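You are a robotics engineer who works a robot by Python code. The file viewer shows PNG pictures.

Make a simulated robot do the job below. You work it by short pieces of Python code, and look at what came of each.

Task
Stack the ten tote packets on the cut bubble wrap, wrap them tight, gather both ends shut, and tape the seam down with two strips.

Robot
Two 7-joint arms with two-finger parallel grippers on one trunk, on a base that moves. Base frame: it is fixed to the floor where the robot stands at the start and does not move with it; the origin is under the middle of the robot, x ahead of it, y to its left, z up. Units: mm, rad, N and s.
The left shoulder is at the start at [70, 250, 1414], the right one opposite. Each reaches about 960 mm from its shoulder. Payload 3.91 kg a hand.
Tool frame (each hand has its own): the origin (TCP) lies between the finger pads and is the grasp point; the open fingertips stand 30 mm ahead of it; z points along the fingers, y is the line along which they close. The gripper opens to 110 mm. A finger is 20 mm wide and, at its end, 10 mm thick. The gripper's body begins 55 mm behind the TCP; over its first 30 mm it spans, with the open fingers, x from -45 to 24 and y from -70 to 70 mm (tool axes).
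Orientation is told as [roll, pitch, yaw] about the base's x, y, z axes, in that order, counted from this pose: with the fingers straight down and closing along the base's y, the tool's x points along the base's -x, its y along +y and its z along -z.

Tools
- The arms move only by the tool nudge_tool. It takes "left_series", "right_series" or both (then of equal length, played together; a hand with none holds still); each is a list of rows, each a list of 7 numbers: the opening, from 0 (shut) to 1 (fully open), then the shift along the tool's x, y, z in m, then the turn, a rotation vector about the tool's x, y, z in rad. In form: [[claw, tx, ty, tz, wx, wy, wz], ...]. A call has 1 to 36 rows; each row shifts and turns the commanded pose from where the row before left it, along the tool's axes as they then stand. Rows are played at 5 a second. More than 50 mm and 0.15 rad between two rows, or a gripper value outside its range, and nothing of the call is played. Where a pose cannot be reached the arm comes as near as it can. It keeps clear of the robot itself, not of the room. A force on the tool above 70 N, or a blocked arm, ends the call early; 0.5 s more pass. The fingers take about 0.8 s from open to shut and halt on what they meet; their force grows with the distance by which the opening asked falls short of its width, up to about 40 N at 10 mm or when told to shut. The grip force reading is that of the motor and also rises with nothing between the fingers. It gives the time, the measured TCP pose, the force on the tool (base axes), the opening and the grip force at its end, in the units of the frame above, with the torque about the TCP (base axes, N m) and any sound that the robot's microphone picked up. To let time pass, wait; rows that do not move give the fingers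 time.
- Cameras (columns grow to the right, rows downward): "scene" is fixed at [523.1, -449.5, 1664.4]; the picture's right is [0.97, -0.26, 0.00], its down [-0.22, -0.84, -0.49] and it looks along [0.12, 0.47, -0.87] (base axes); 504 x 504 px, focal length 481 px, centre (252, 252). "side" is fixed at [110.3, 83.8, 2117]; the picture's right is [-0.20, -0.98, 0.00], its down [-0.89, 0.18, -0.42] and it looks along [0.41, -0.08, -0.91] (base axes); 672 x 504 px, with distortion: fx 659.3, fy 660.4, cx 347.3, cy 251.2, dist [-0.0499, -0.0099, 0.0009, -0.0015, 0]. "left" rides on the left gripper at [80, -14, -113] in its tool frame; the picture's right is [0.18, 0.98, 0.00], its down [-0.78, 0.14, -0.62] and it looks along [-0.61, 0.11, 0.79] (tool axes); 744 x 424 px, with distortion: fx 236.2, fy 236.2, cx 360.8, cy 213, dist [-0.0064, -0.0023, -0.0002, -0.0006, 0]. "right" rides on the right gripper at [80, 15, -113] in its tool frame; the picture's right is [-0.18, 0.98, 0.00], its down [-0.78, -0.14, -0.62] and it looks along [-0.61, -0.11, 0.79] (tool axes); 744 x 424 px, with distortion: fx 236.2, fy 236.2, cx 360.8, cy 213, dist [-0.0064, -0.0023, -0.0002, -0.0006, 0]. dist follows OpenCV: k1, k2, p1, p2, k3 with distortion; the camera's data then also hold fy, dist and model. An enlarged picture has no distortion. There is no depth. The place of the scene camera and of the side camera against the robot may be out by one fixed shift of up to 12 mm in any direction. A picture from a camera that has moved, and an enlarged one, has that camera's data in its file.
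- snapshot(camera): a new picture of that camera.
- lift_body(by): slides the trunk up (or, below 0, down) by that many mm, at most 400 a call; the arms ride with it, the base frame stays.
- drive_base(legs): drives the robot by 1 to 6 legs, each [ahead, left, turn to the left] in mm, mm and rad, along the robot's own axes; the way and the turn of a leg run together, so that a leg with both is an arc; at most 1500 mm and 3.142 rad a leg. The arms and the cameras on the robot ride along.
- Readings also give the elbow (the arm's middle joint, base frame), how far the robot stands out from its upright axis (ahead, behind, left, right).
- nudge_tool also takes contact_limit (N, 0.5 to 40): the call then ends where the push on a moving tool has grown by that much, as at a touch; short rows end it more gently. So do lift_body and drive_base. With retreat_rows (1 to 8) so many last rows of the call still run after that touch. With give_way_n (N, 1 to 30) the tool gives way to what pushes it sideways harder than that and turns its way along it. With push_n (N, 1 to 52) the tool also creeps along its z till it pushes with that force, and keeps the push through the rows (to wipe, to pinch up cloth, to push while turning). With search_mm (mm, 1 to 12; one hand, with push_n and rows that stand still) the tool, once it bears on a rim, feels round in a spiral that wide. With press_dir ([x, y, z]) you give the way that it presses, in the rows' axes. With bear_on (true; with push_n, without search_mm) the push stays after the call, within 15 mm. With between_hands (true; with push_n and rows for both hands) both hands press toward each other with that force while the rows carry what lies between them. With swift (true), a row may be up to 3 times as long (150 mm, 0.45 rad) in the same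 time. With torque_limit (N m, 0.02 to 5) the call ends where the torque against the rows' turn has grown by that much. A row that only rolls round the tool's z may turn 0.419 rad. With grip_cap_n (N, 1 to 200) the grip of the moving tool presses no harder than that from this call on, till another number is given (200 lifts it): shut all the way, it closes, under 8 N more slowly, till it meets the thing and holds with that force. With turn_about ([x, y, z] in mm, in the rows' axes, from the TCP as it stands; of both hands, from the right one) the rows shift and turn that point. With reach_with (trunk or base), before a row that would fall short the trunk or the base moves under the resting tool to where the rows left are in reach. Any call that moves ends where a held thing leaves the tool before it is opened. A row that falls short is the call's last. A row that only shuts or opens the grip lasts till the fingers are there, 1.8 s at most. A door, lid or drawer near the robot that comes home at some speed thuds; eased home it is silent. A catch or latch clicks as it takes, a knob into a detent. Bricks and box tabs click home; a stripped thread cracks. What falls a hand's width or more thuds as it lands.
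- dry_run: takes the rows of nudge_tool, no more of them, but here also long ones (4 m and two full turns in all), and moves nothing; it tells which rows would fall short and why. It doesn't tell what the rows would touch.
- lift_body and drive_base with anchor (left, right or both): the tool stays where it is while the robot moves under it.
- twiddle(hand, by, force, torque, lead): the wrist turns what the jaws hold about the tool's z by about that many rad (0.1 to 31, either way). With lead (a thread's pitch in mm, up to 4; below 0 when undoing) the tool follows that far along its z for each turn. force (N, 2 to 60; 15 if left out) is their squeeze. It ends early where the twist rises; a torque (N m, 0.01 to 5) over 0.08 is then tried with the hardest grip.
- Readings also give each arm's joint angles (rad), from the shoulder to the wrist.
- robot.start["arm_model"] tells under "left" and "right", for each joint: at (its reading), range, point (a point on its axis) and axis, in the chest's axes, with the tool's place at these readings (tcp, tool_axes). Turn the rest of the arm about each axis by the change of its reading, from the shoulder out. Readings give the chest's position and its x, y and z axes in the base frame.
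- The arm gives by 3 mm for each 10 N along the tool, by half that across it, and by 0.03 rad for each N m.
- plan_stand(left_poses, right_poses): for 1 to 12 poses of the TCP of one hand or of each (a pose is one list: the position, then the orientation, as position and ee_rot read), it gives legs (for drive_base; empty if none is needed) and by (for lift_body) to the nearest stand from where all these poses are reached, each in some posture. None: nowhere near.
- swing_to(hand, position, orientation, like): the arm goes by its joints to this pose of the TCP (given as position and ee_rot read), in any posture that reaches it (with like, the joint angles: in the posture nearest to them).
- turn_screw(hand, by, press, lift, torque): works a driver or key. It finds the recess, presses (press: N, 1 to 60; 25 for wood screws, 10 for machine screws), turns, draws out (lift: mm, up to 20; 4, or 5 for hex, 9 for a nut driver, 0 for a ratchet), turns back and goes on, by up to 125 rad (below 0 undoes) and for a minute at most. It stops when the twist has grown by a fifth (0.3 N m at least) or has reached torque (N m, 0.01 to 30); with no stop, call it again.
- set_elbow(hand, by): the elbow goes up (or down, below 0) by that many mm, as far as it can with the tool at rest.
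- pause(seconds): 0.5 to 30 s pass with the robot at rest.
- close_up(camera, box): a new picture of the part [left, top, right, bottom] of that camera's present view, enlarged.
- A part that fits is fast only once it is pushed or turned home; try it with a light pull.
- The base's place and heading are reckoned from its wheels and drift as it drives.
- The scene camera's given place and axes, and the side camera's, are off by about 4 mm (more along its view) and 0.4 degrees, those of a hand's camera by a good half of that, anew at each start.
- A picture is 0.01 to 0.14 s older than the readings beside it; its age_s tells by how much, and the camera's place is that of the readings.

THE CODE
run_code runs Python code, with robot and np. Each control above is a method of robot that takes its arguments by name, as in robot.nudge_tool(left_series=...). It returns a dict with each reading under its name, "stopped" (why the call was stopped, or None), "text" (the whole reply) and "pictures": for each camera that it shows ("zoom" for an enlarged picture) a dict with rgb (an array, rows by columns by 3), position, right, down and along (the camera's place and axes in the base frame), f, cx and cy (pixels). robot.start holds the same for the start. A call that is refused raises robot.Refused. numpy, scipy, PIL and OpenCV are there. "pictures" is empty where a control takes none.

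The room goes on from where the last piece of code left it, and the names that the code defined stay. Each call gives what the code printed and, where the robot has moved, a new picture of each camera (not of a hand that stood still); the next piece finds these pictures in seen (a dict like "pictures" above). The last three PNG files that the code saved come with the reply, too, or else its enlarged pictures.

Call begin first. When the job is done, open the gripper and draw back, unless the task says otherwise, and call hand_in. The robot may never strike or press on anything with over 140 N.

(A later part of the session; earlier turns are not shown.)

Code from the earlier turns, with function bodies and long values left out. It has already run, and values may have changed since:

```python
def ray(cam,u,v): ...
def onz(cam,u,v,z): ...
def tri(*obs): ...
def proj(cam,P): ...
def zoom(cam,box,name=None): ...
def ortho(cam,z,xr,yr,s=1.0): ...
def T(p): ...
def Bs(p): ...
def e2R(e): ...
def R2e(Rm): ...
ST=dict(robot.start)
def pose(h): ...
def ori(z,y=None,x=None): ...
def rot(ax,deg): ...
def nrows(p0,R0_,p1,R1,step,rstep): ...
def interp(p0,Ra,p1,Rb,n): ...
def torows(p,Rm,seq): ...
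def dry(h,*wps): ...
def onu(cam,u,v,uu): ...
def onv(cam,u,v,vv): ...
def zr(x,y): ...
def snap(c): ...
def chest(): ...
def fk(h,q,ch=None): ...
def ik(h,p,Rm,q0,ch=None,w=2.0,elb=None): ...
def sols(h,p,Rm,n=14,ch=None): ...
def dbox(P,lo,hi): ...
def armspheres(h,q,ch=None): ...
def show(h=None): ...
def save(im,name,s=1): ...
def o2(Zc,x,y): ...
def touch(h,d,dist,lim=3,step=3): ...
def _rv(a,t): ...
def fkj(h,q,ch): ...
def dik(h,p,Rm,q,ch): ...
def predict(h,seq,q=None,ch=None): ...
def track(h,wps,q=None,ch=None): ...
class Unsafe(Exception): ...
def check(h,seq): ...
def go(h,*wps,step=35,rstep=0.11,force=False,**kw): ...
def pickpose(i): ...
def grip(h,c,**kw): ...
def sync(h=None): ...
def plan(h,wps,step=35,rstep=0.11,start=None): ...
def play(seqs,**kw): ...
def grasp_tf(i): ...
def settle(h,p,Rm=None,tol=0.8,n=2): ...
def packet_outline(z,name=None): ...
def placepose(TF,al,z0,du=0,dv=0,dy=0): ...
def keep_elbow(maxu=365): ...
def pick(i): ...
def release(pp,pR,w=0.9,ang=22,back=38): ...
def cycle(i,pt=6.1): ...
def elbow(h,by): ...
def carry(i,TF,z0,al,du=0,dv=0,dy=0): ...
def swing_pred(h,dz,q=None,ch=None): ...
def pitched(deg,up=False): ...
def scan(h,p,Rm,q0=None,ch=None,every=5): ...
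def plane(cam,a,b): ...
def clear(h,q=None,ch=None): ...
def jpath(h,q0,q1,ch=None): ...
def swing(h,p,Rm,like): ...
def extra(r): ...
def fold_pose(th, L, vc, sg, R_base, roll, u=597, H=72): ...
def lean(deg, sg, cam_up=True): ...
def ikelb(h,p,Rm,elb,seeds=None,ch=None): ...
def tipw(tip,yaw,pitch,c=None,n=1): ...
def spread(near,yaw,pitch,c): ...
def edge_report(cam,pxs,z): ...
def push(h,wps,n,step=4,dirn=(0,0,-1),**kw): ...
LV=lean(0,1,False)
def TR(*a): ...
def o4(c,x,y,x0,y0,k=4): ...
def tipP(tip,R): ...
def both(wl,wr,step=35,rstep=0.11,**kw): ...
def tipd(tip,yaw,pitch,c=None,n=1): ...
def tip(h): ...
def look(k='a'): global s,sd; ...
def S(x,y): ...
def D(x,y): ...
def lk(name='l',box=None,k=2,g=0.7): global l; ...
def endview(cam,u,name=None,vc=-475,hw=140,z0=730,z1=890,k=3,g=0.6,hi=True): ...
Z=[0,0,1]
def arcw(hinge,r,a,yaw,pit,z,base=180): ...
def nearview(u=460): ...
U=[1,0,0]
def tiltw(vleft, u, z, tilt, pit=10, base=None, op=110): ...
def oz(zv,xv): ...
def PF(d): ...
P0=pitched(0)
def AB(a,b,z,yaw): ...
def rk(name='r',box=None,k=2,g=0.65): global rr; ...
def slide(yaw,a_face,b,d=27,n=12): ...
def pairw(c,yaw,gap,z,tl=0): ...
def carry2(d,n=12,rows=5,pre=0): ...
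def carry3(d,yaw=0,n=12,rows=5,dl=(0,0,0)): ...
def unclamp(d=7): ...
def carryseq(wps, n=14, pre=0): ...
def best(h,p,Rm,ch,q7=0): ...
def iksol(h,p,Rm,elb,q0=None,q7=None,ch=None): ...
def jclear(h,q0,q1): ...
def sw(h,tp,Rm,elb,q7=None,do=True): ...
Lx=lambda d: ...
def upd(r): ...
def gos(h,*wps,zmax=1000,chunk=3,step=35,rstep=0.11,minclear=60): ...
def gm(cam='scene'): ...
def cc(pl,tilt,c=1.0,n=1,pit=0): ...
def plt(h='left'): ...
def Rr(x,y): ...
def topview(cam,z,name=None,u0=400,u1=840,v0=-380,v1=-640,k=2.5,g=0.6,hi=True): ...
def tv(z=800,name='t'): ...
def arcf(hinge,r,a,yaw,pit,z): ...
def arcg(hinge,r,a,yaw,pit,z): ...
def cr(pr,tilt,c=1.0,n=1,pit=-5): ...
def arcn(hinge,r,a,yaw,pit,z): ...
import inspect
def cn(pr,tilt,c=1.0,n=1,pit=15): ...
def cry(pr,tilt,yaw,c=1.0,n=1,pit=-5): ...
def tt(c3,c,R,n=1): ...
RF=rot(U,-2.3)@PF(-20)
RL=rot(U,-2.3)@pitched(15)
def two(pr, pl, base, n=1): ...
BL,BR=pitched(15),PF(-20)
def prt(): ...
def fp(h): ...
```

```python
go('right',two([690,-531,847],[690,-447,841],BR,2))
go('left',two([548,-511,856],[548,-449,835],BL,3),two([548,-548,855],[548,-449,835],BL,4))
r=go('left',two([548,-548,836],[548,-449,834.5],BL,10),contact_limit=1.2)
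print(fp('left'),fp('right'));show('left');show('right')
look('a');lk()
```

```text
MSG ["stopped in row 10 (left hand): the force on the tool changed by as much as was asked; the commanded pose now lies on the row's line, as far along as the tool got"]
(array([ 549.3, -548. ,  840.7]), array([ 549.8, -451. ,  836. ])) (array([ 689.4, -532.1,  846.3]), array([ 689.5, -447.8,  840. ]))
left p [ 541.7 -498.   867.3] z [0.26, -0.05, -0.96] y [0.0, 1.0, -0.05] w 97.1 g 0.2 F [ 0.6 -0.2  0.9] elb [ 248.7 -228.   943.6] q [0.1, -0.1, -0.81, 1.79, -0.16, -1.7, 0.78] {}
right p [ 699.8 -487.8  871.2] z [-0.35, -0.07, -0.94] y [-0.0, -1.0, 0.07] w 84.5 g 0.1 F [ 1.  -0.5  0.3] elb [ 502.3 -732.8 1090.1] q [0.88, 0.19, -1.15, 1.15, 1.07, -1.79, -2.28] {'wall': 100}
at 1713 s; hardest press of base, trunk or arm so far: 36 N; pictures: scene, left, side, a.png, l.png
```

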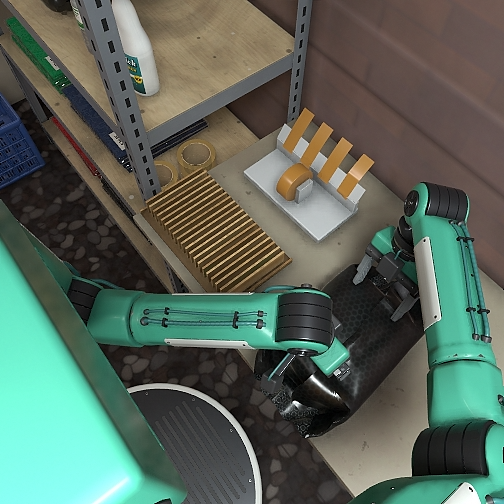

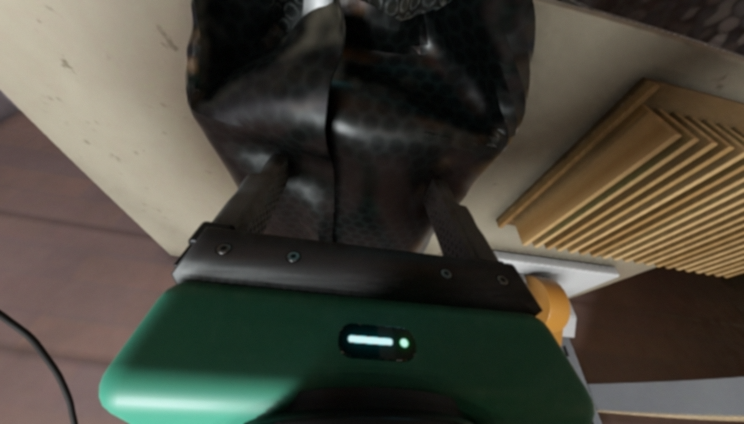

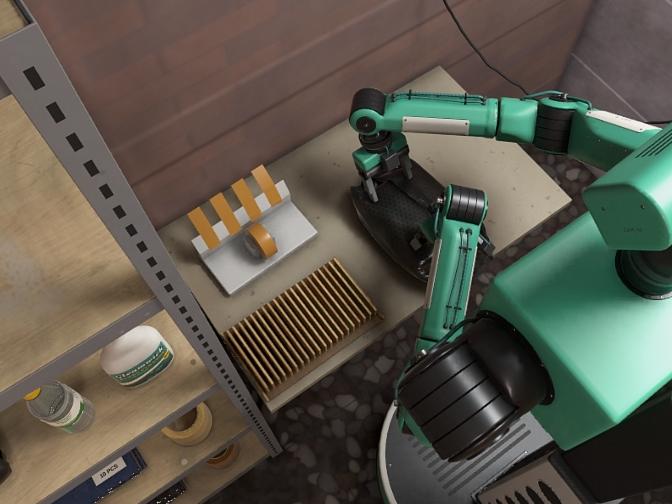

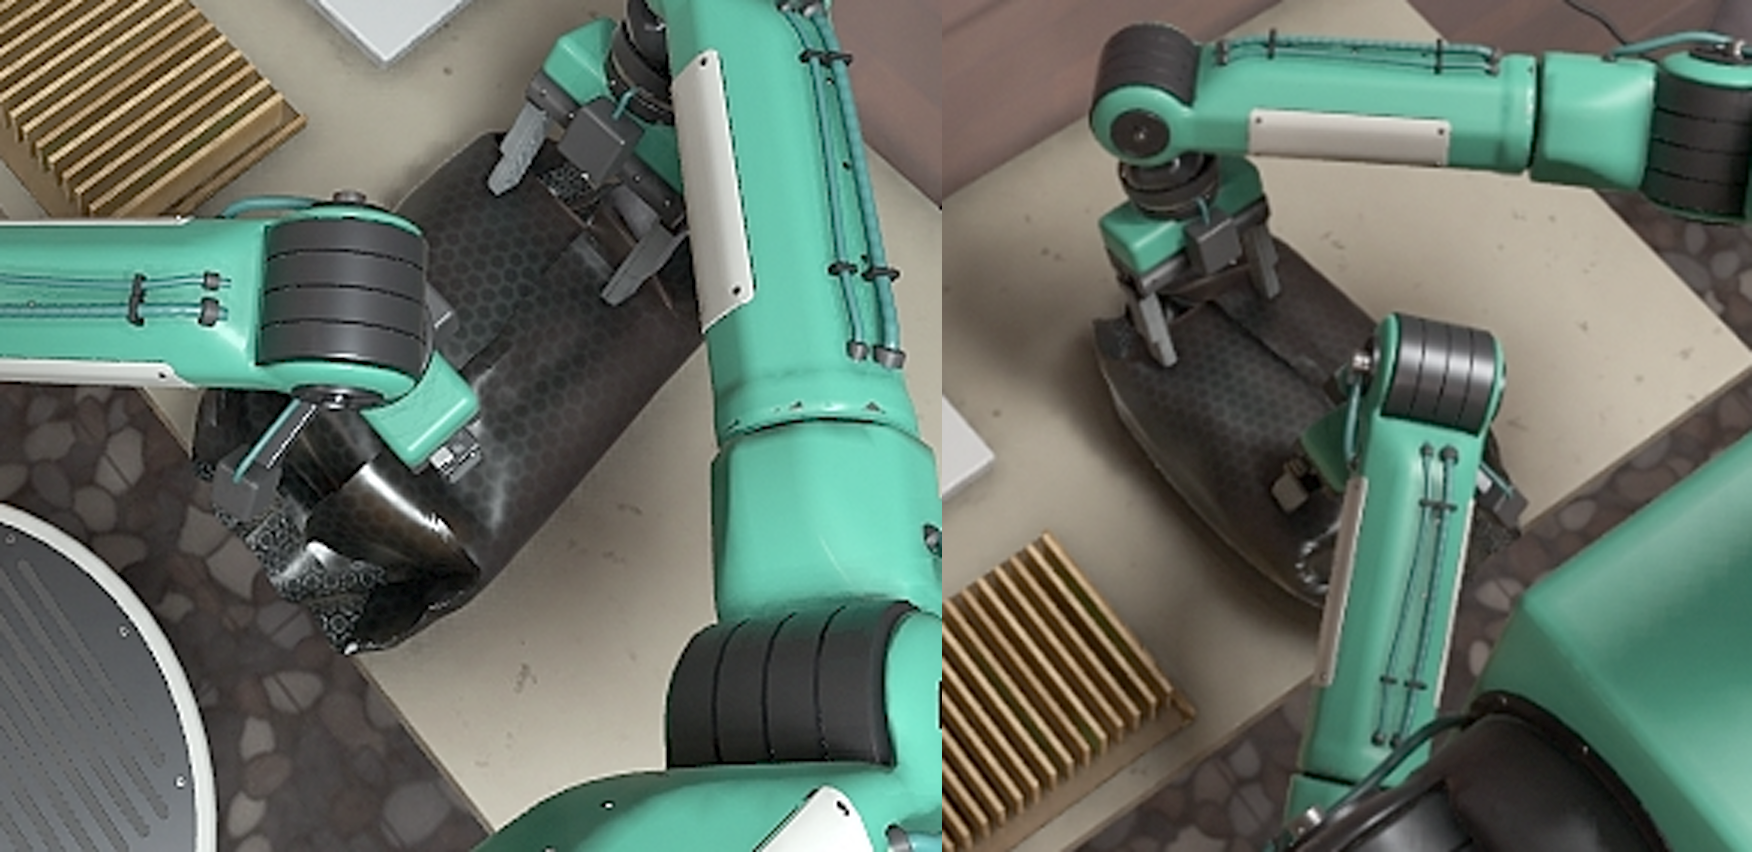

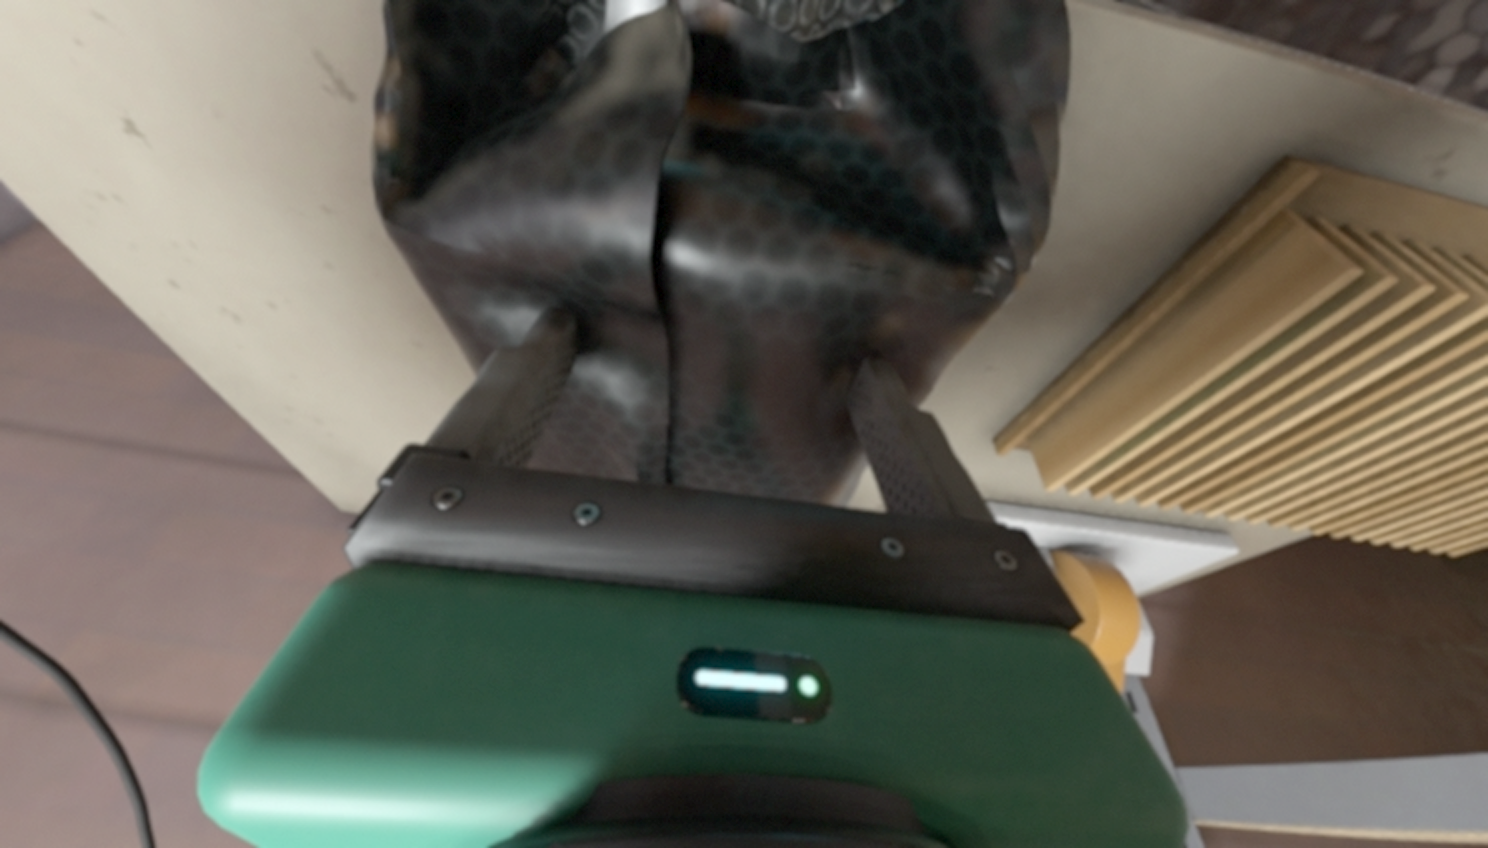

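```python
both([two([548,-548,841.5],[548,-450,833.5],BL,1),two([548,-516,841.5],[548,-450,833.5],BL,5)],
     [two([690,-531,844],[690,-447,839],BR,1),two([690,-513,844],[690,-447,839],BR,5)])
print(fp('left'),fp('right'));show('left');show('right')
look('a');lk();tv(835)
```

```text
(array([ 548.3, -513.9,  840.5]), array([ 547.8, -450.1,  833.9])) (array([ 691.8, -514.3,  844.5]), array([ 692.1, -447.9,  839.4]))
left p [ 540.3 -479.1  866. ] z [0.26, -0.1, -0.96] y [-0.01, 0.99, -0.1] w 64.1 g 0.5 F [ 0.  -0.4  2.3] elb [ 232.5 -215.1  941. ] q [0.06, -0.06, -0.76, 1.85, -0.11, -1.67, 0.77] {}
right p [ 702.3 -479.   870. ] z [-0.35, -0.07, -0.94] y [-0.0, -1.0, 0.08] w 66.6 g 0.4 F [0.  0.  0.8] elb [ 506.3 -729.  1090.2] q [0.89, 0.17, -1.16, 1.12, 1.06, -1.78, -2.28] {'wall': 99}
at 1715 s; hardest press of base, trunk or arm so far: 36 N; pictures: scene, right, left, side, a.png, l.png, t.png
```

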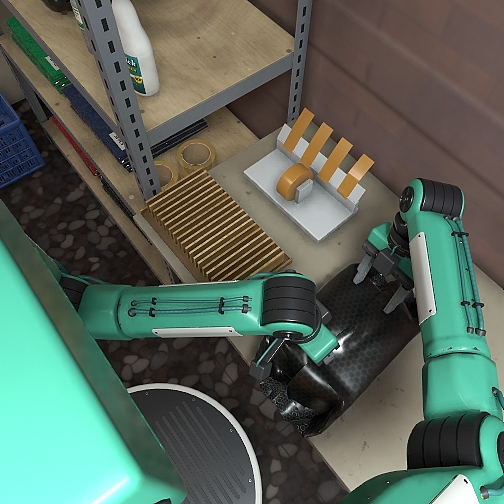

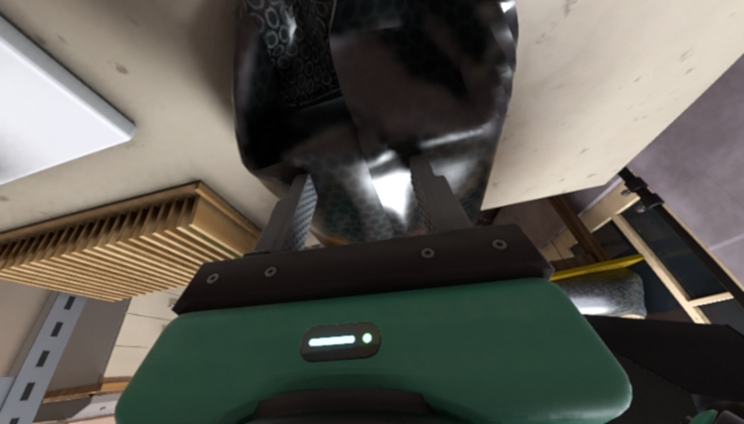

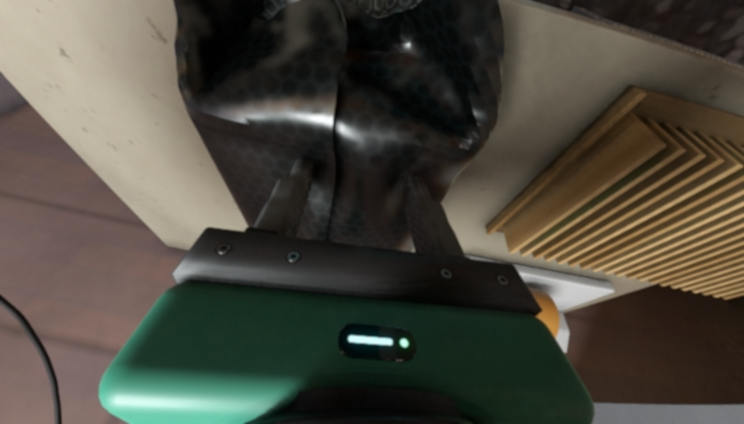

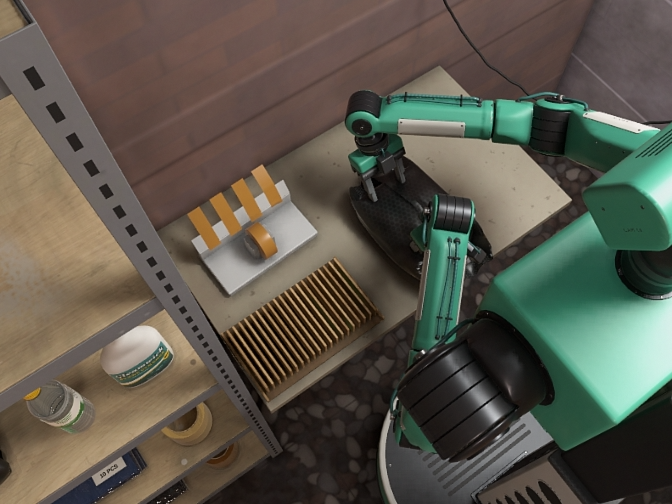

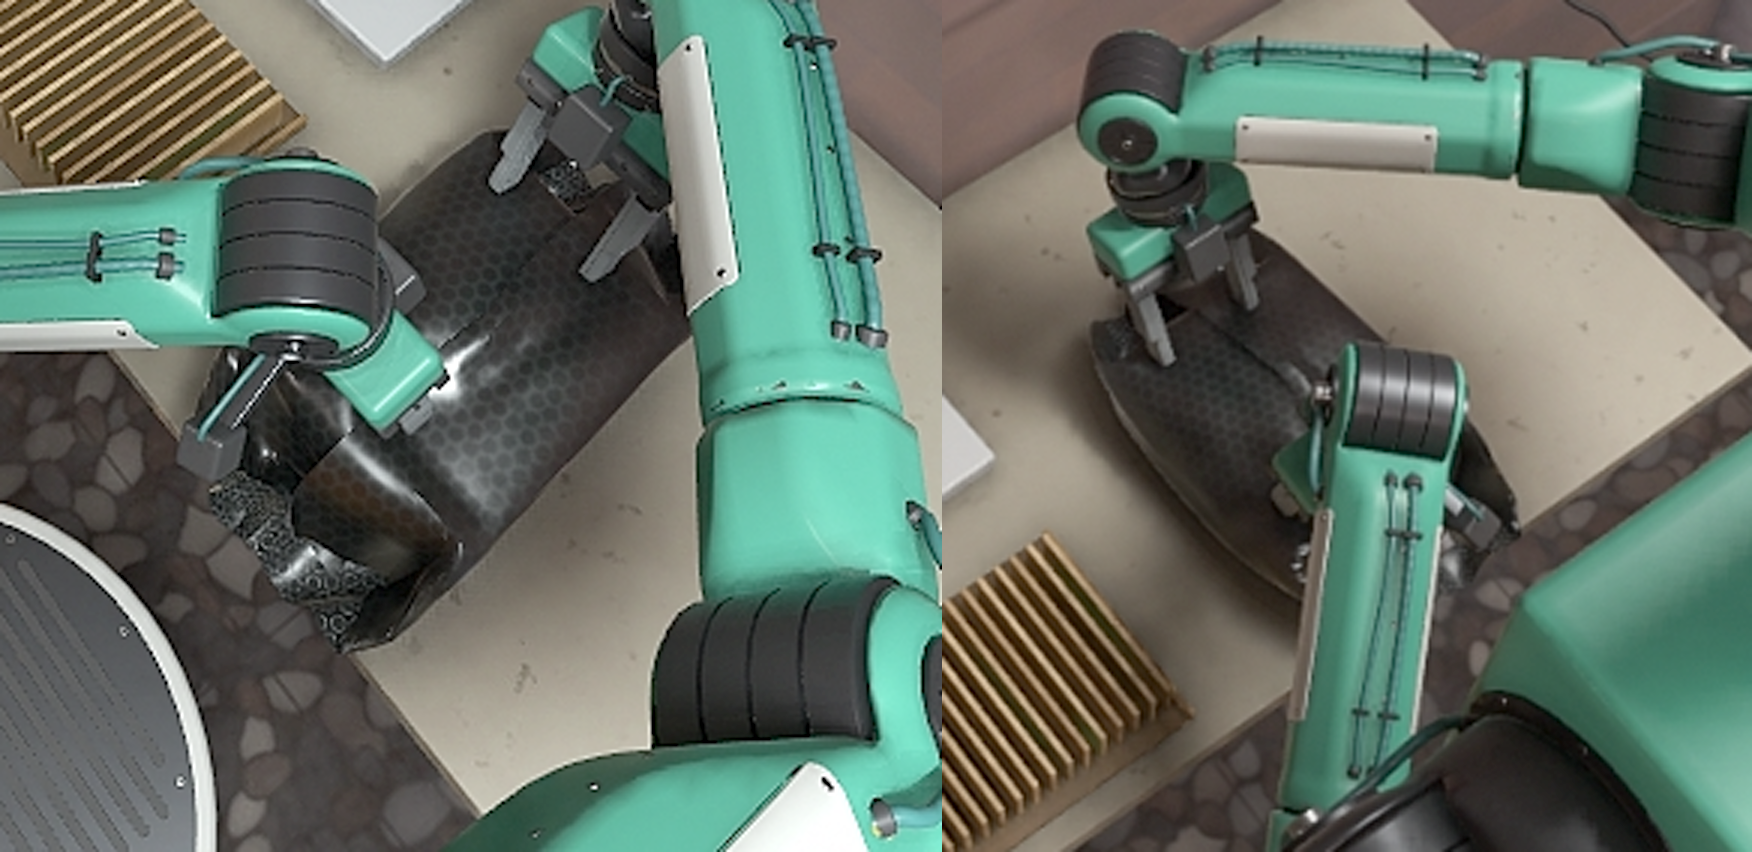

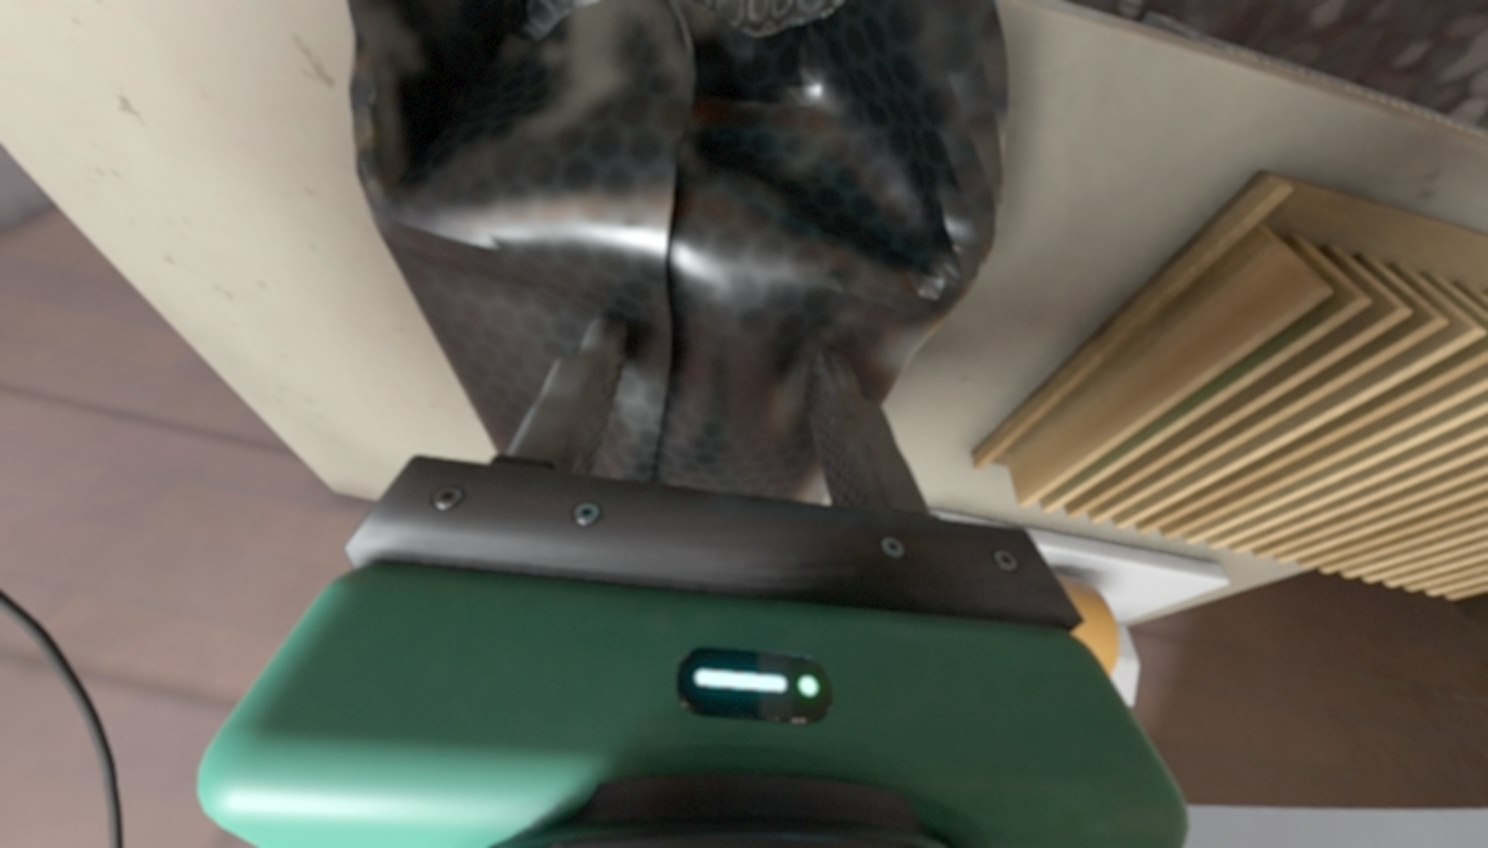

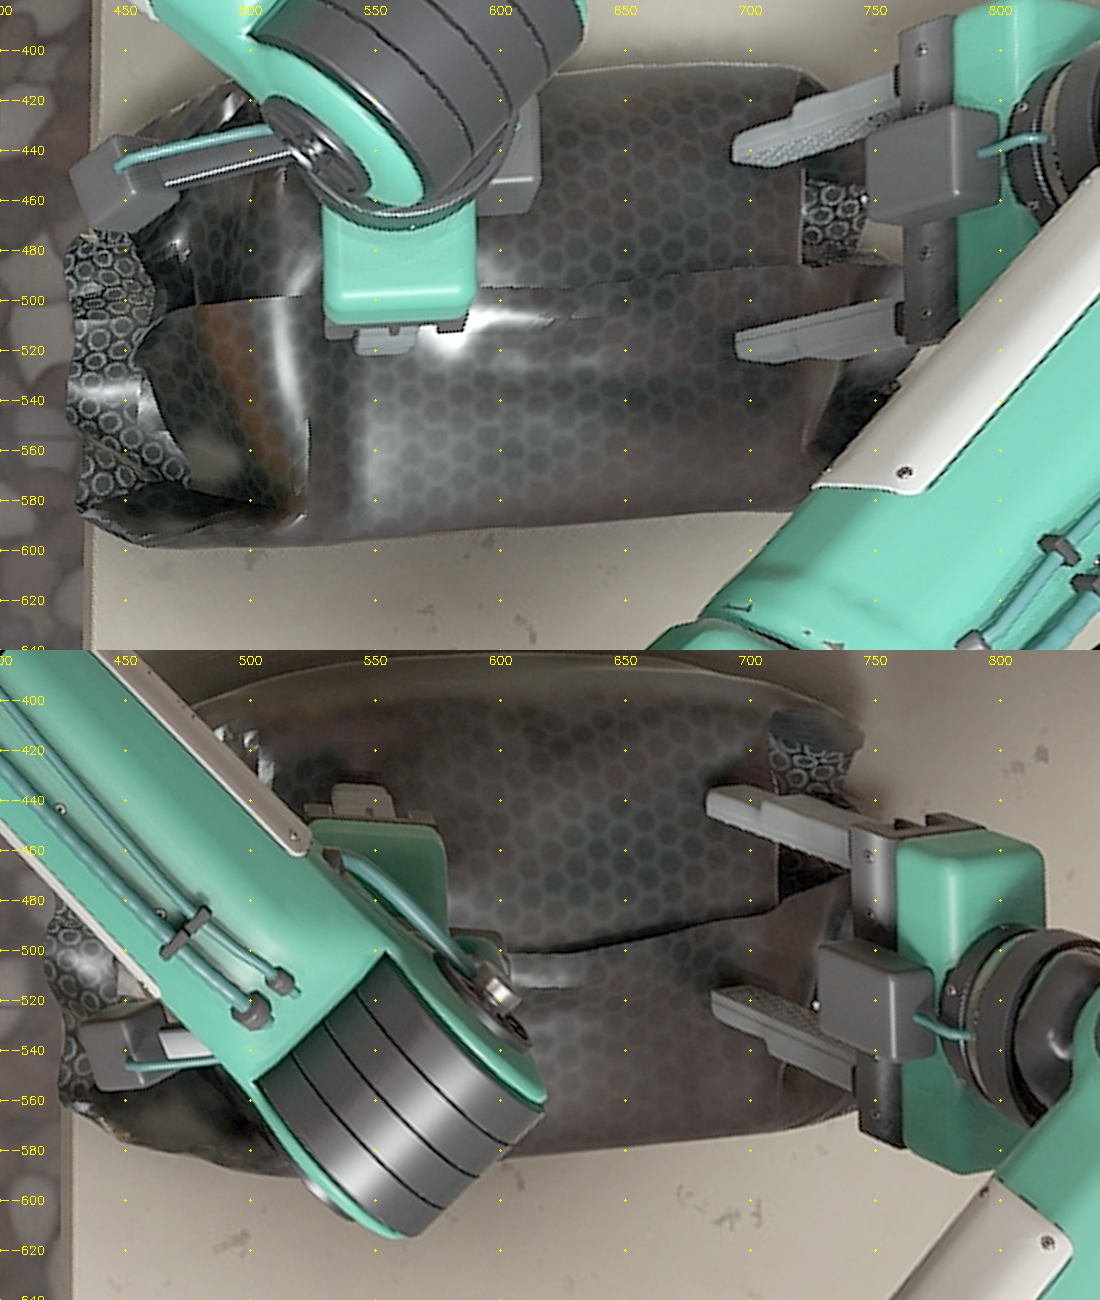

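```python
go('left',two([548,-516,841.5],[548,-450,835],BL,1))
go('right',two([690,-513,868],[690,-447,863],BR,3),step=10)
go('right',two([622,-538,870],[622,-440,865],BR,4),step=20)
r=go('right',two([620,-538,838],[620,-440,833],BR,10),contact_limit=1.5)
print(fp('left'),fp('right'));show('left');show('right')
look('a');rk();tv(835)
```

```text
MSG ["stopped in row 10 (right hand): the force on the tool changed by as much as was asked; the commanded pose now lies on the row's line, as far along as the tool got"]
(array([ 548.3, -513.6,  840.7]), array([ 547.9, -447.5,  834.7])) (array([ 620.8, -539.1,  841.7]), array([ 620.8, -441. ,  836.6]))
left p [ 540.1 -478.   866.5] z [0.27, -0.08, -0.96] y [-0.01, 1.0, -0.09] w 66.4 g 0.6 F [ 0.4 -1.   2. ] elb [ 238.  -215.4  940.3] q [0.07, -0.06, -0.77, 1.85, -0.12, -1.68, 0.77] {}
right p [ 631.1 -488.6  867.3] z [-0.34, -0.05, -0.94] y [0.0, -1.0, 0.05] w 98.2 g 0.3 F [0.7 0.6 1.6] elb [ 488.  -783.6 1084.5] q [0.85, 0.31, -1.27, 1.42, 1.17, -1.73, -2.1] {}
at 1721 s; hardest press of base, trunk or arm so far: 36 N; pictures: scene, right, side, a.png, r.png, t.png
```

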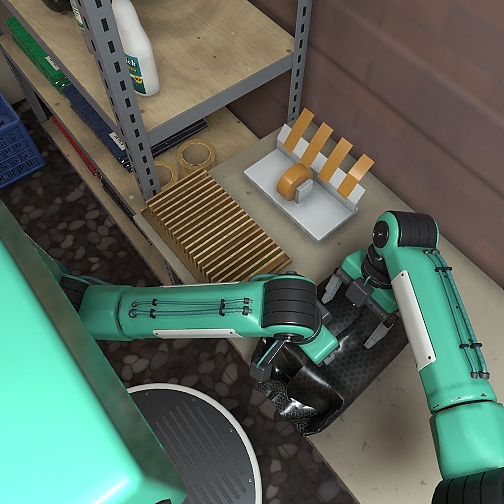

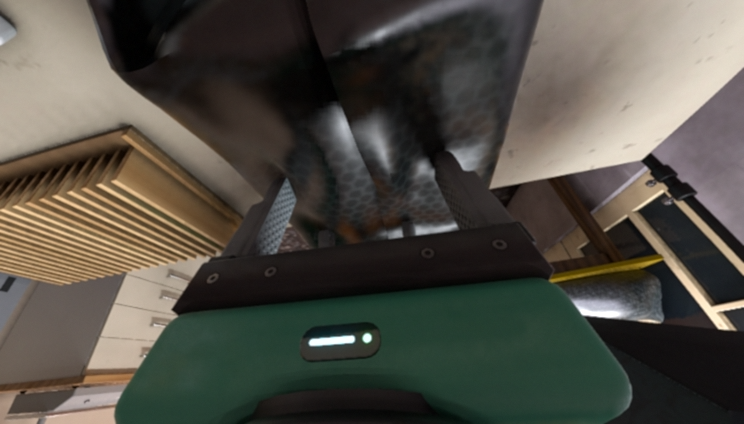

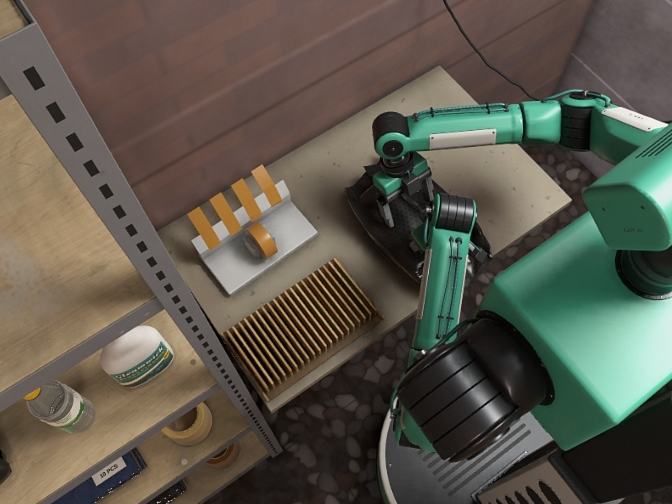

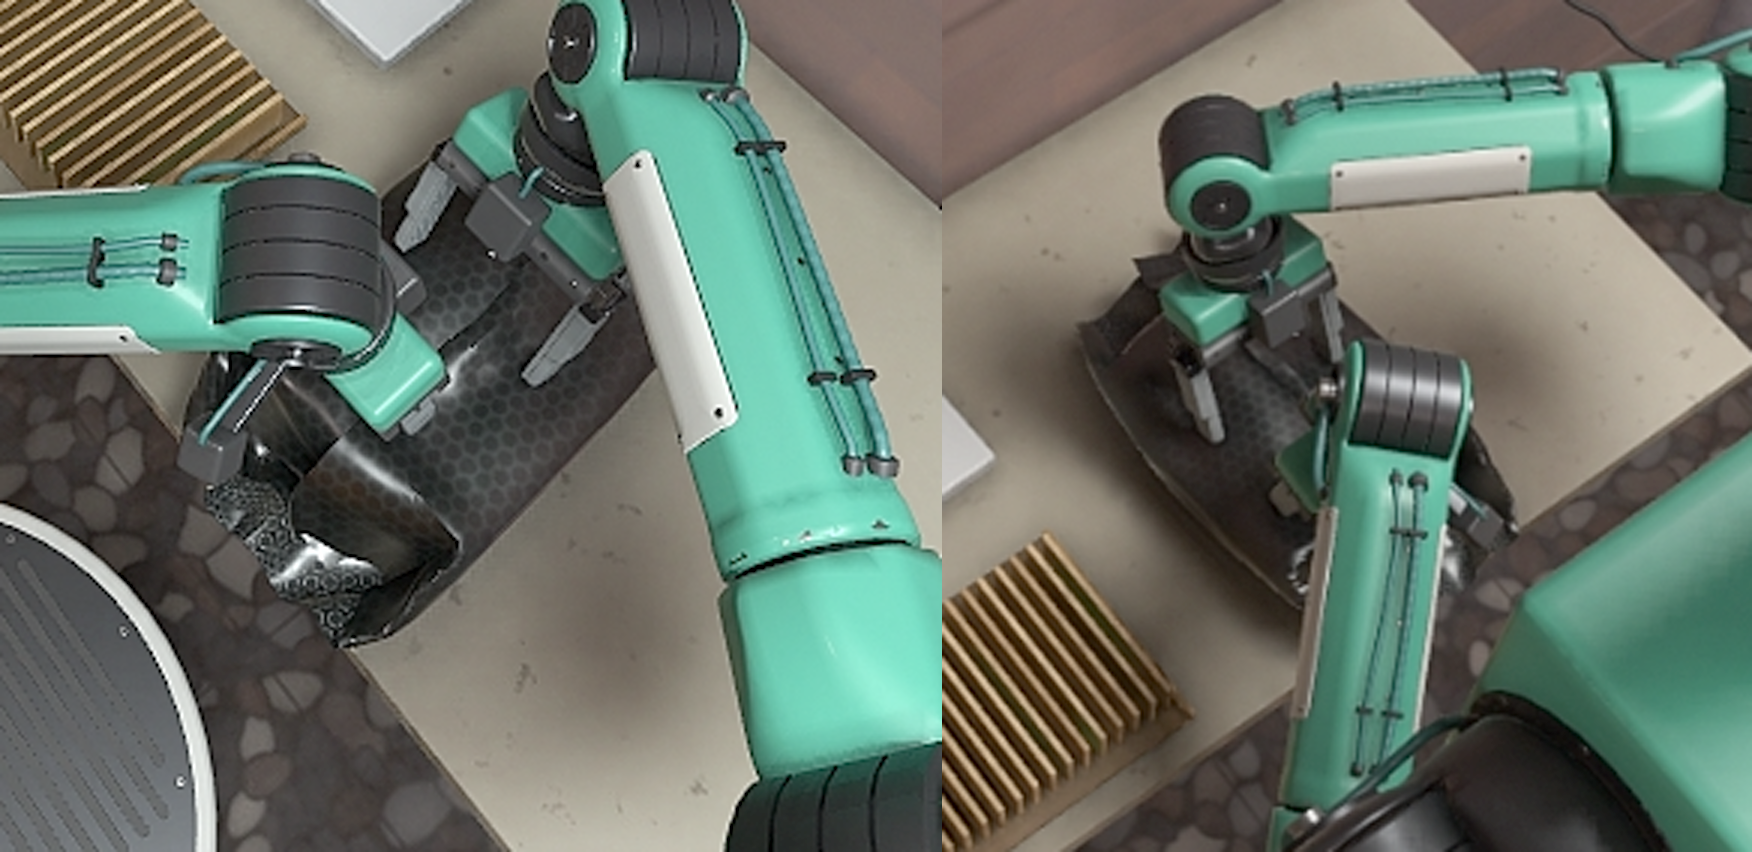

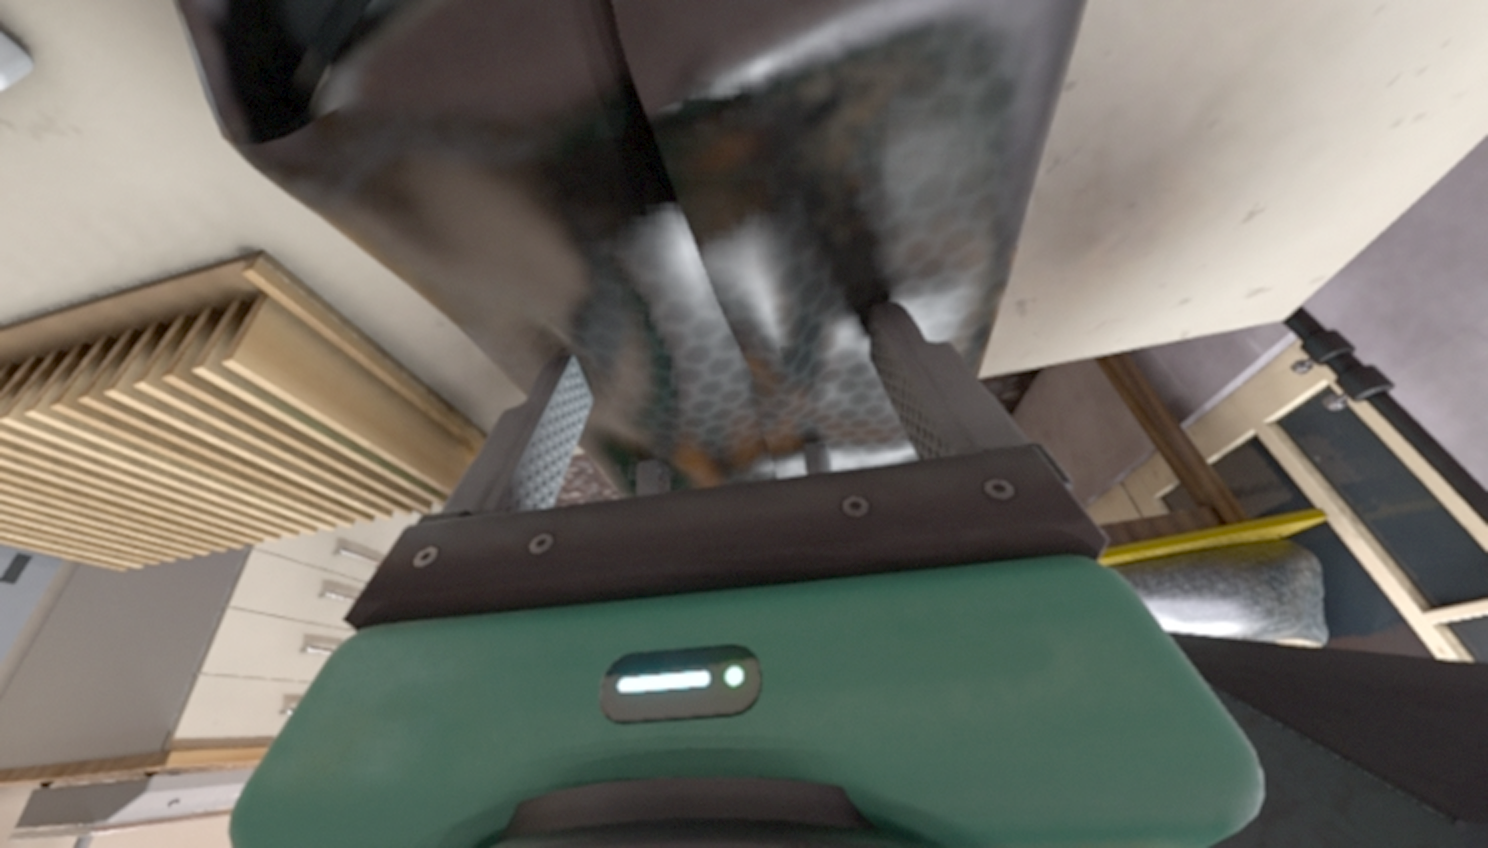

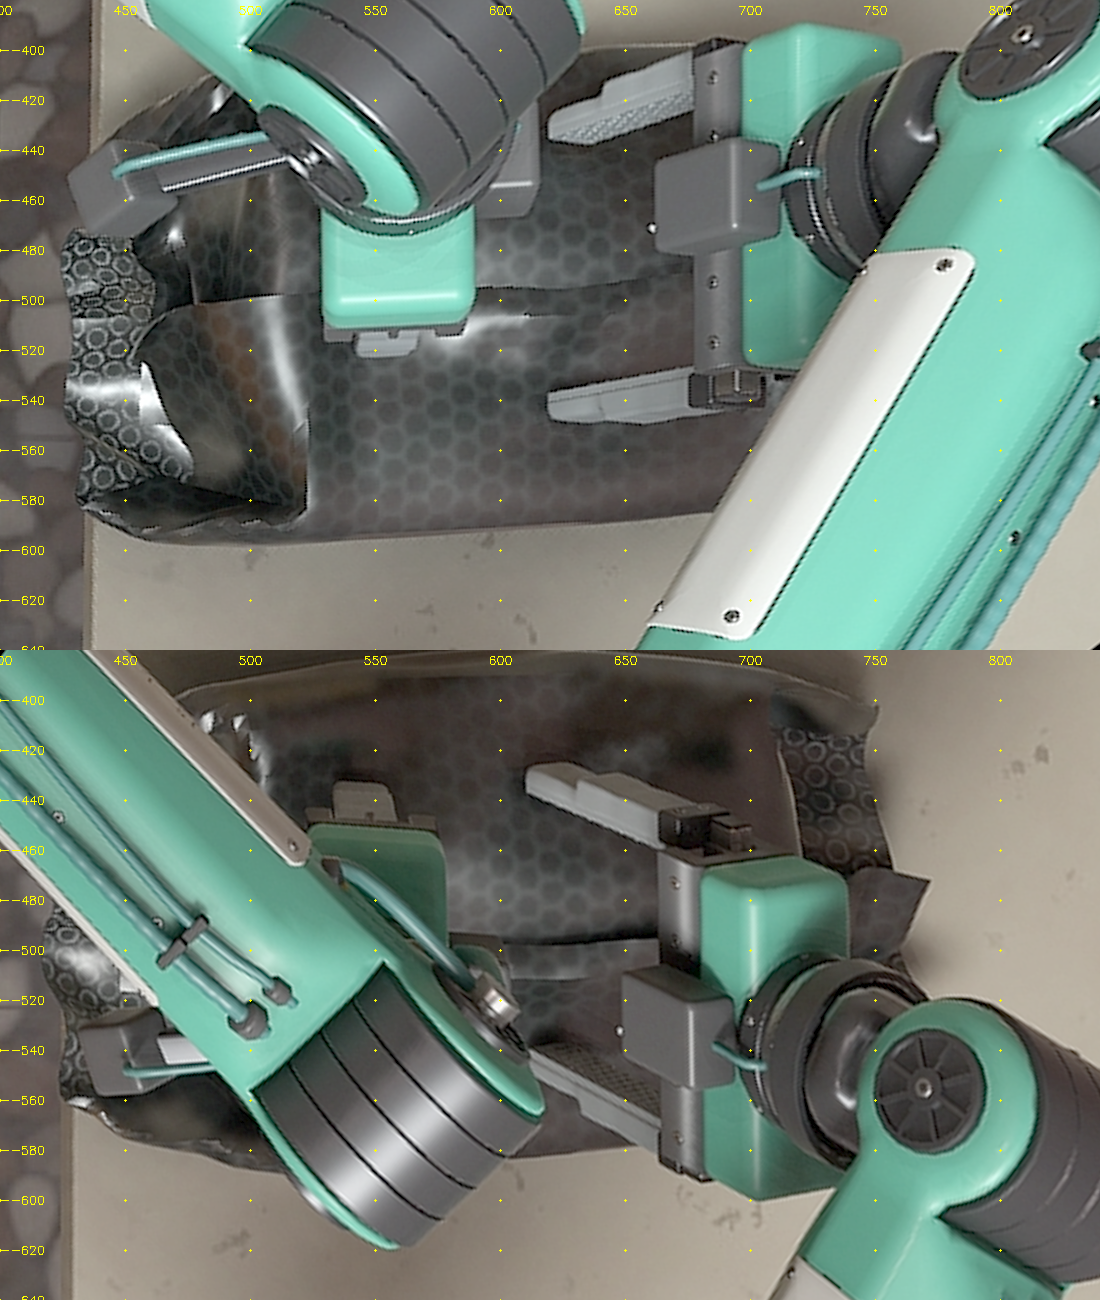

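```python
print(np.round(LV,2))
go('left',two([546,-516,872],[546,-450,866],BL,3),step=10)
go('left',tt([545,-420,920],0.5,pitched(20)))
show('left');show('right');look('a')
```

```text
[[-0.  1.  0.]
 [ 1.  0. -0.]
 [ 0.  0. -1.]]
left p [ 535.5 -416.5  947.9] z [0.35, 0.0, -0.94] y [0.0, 1.0, 0.0] w 55.6 g 0.1 F [ 0.8 -0.  -0.3] elb [ 250.8 -185.2  938.1] q [0.1, 0.02, -0.77, 2.1, -0.18, -1.9, 0.7] {}
right p [ 631.1 -488.6  867.3] z [-0.34, -0.05, -0.94] y [0.0, -1.0, 0.05] w 98.2 g 0.5 F [0.  0.  0.8] elb [ 488.  -783.6 1084.5] q [0.85, 0.31, -1.27, 1.42, 1.17, -1.73, -2.1] {}
at 1724 s; hardest press of base, trunk or arm so far: 36 N; pictures: scene, left, side, a.png
```

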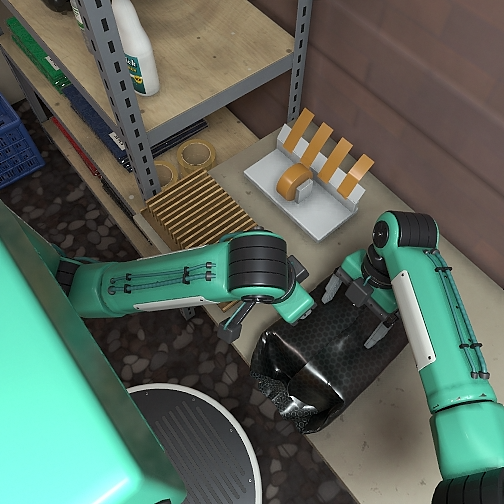

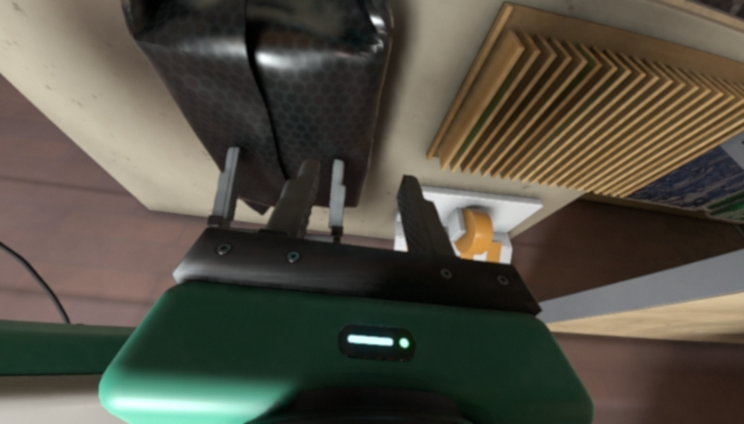

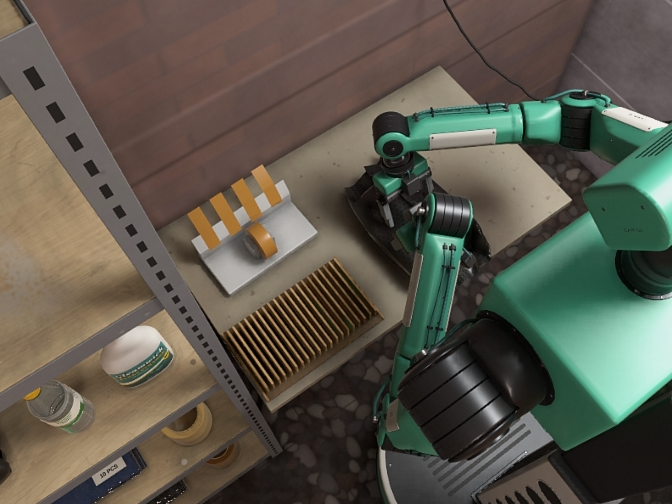

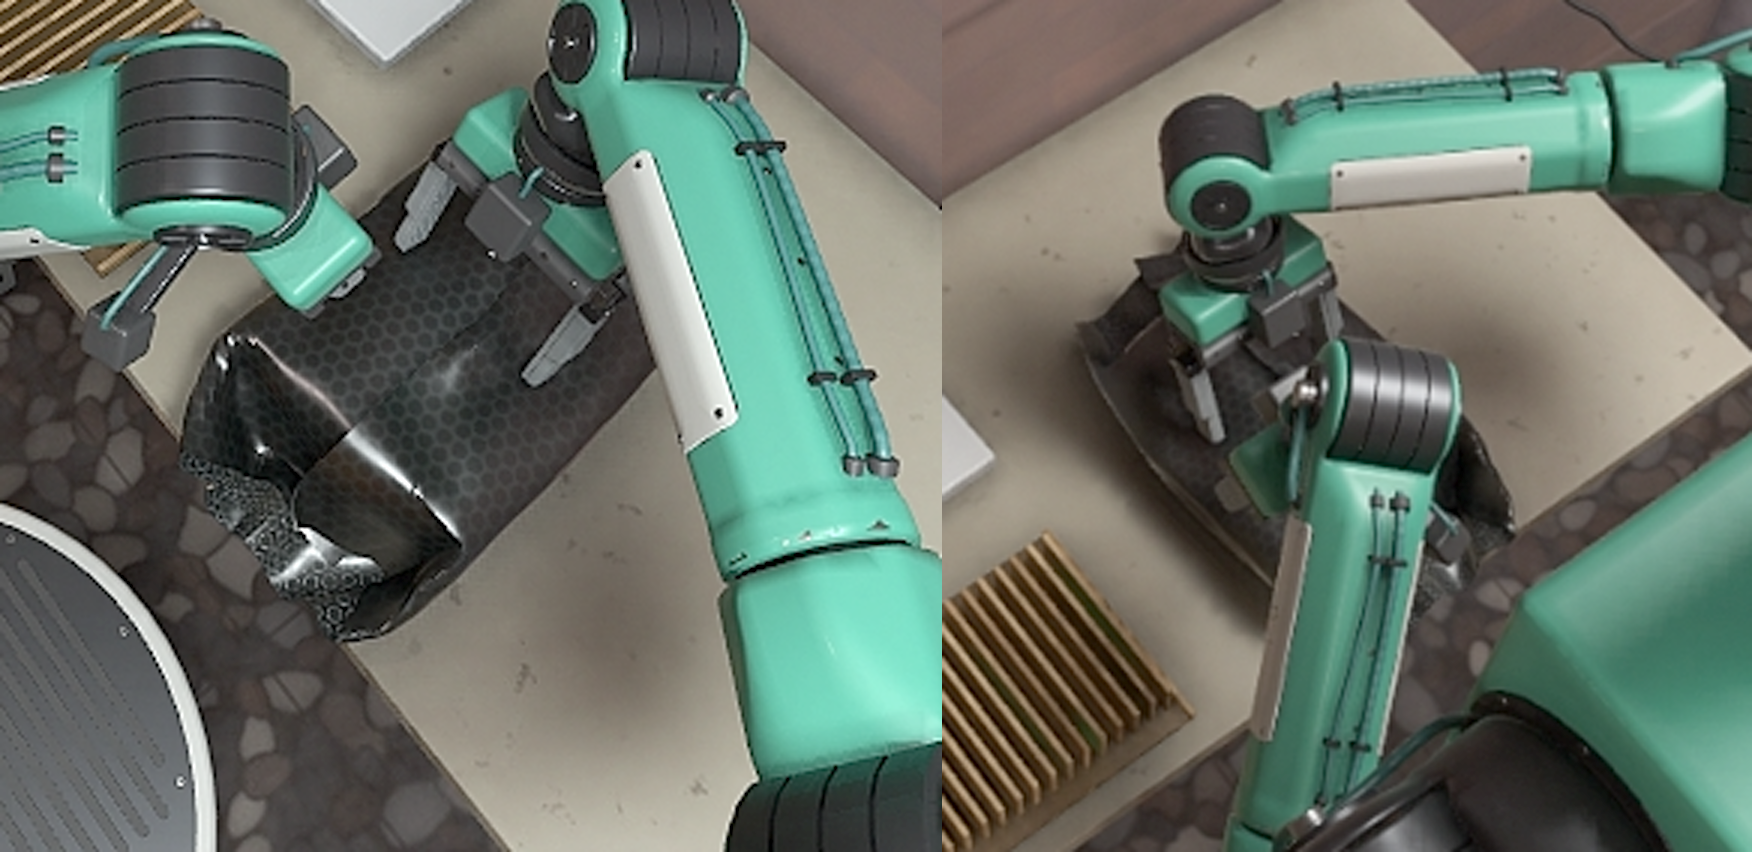

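```python
V=np.array([0,1.,0])
def LP(p): return rot(V,-p)@LV
R1=rot(V,-22)@rot(Z,-45)@P0
wp=[tt([610,-320,925],0.4,R1),tt([700,-275,925],0.4,LP(22)),tt([820,-265,925],0.4,LP(15))]
sq=plan('left',wp,30,0.1)
print(len(sq)); print(check('left',sq))
print(robot.dry_run(left_series=[list(map(float,r)) for r in (rows('left',sq) if 'rows' in globals() else [])])['text'] if False else '')
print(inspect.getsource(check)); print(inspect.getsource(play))
```

```text
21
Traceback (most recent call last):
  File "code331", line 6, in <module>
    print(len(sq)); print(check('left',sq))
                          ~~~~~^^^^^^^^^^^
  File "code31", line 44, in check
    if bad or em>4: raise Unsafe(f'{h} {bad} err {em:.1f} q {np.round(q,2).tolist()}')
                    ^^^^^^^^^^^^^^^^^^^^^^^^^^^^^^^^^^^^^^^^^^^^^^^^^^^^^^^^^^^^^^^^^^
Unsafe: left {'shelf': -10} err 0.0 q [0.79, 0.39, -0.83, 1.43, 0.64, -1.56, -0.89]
at 1724 s; hardest press of base, trunk or arm so far: 36 N; pictures: none, as the robot has not moved
```

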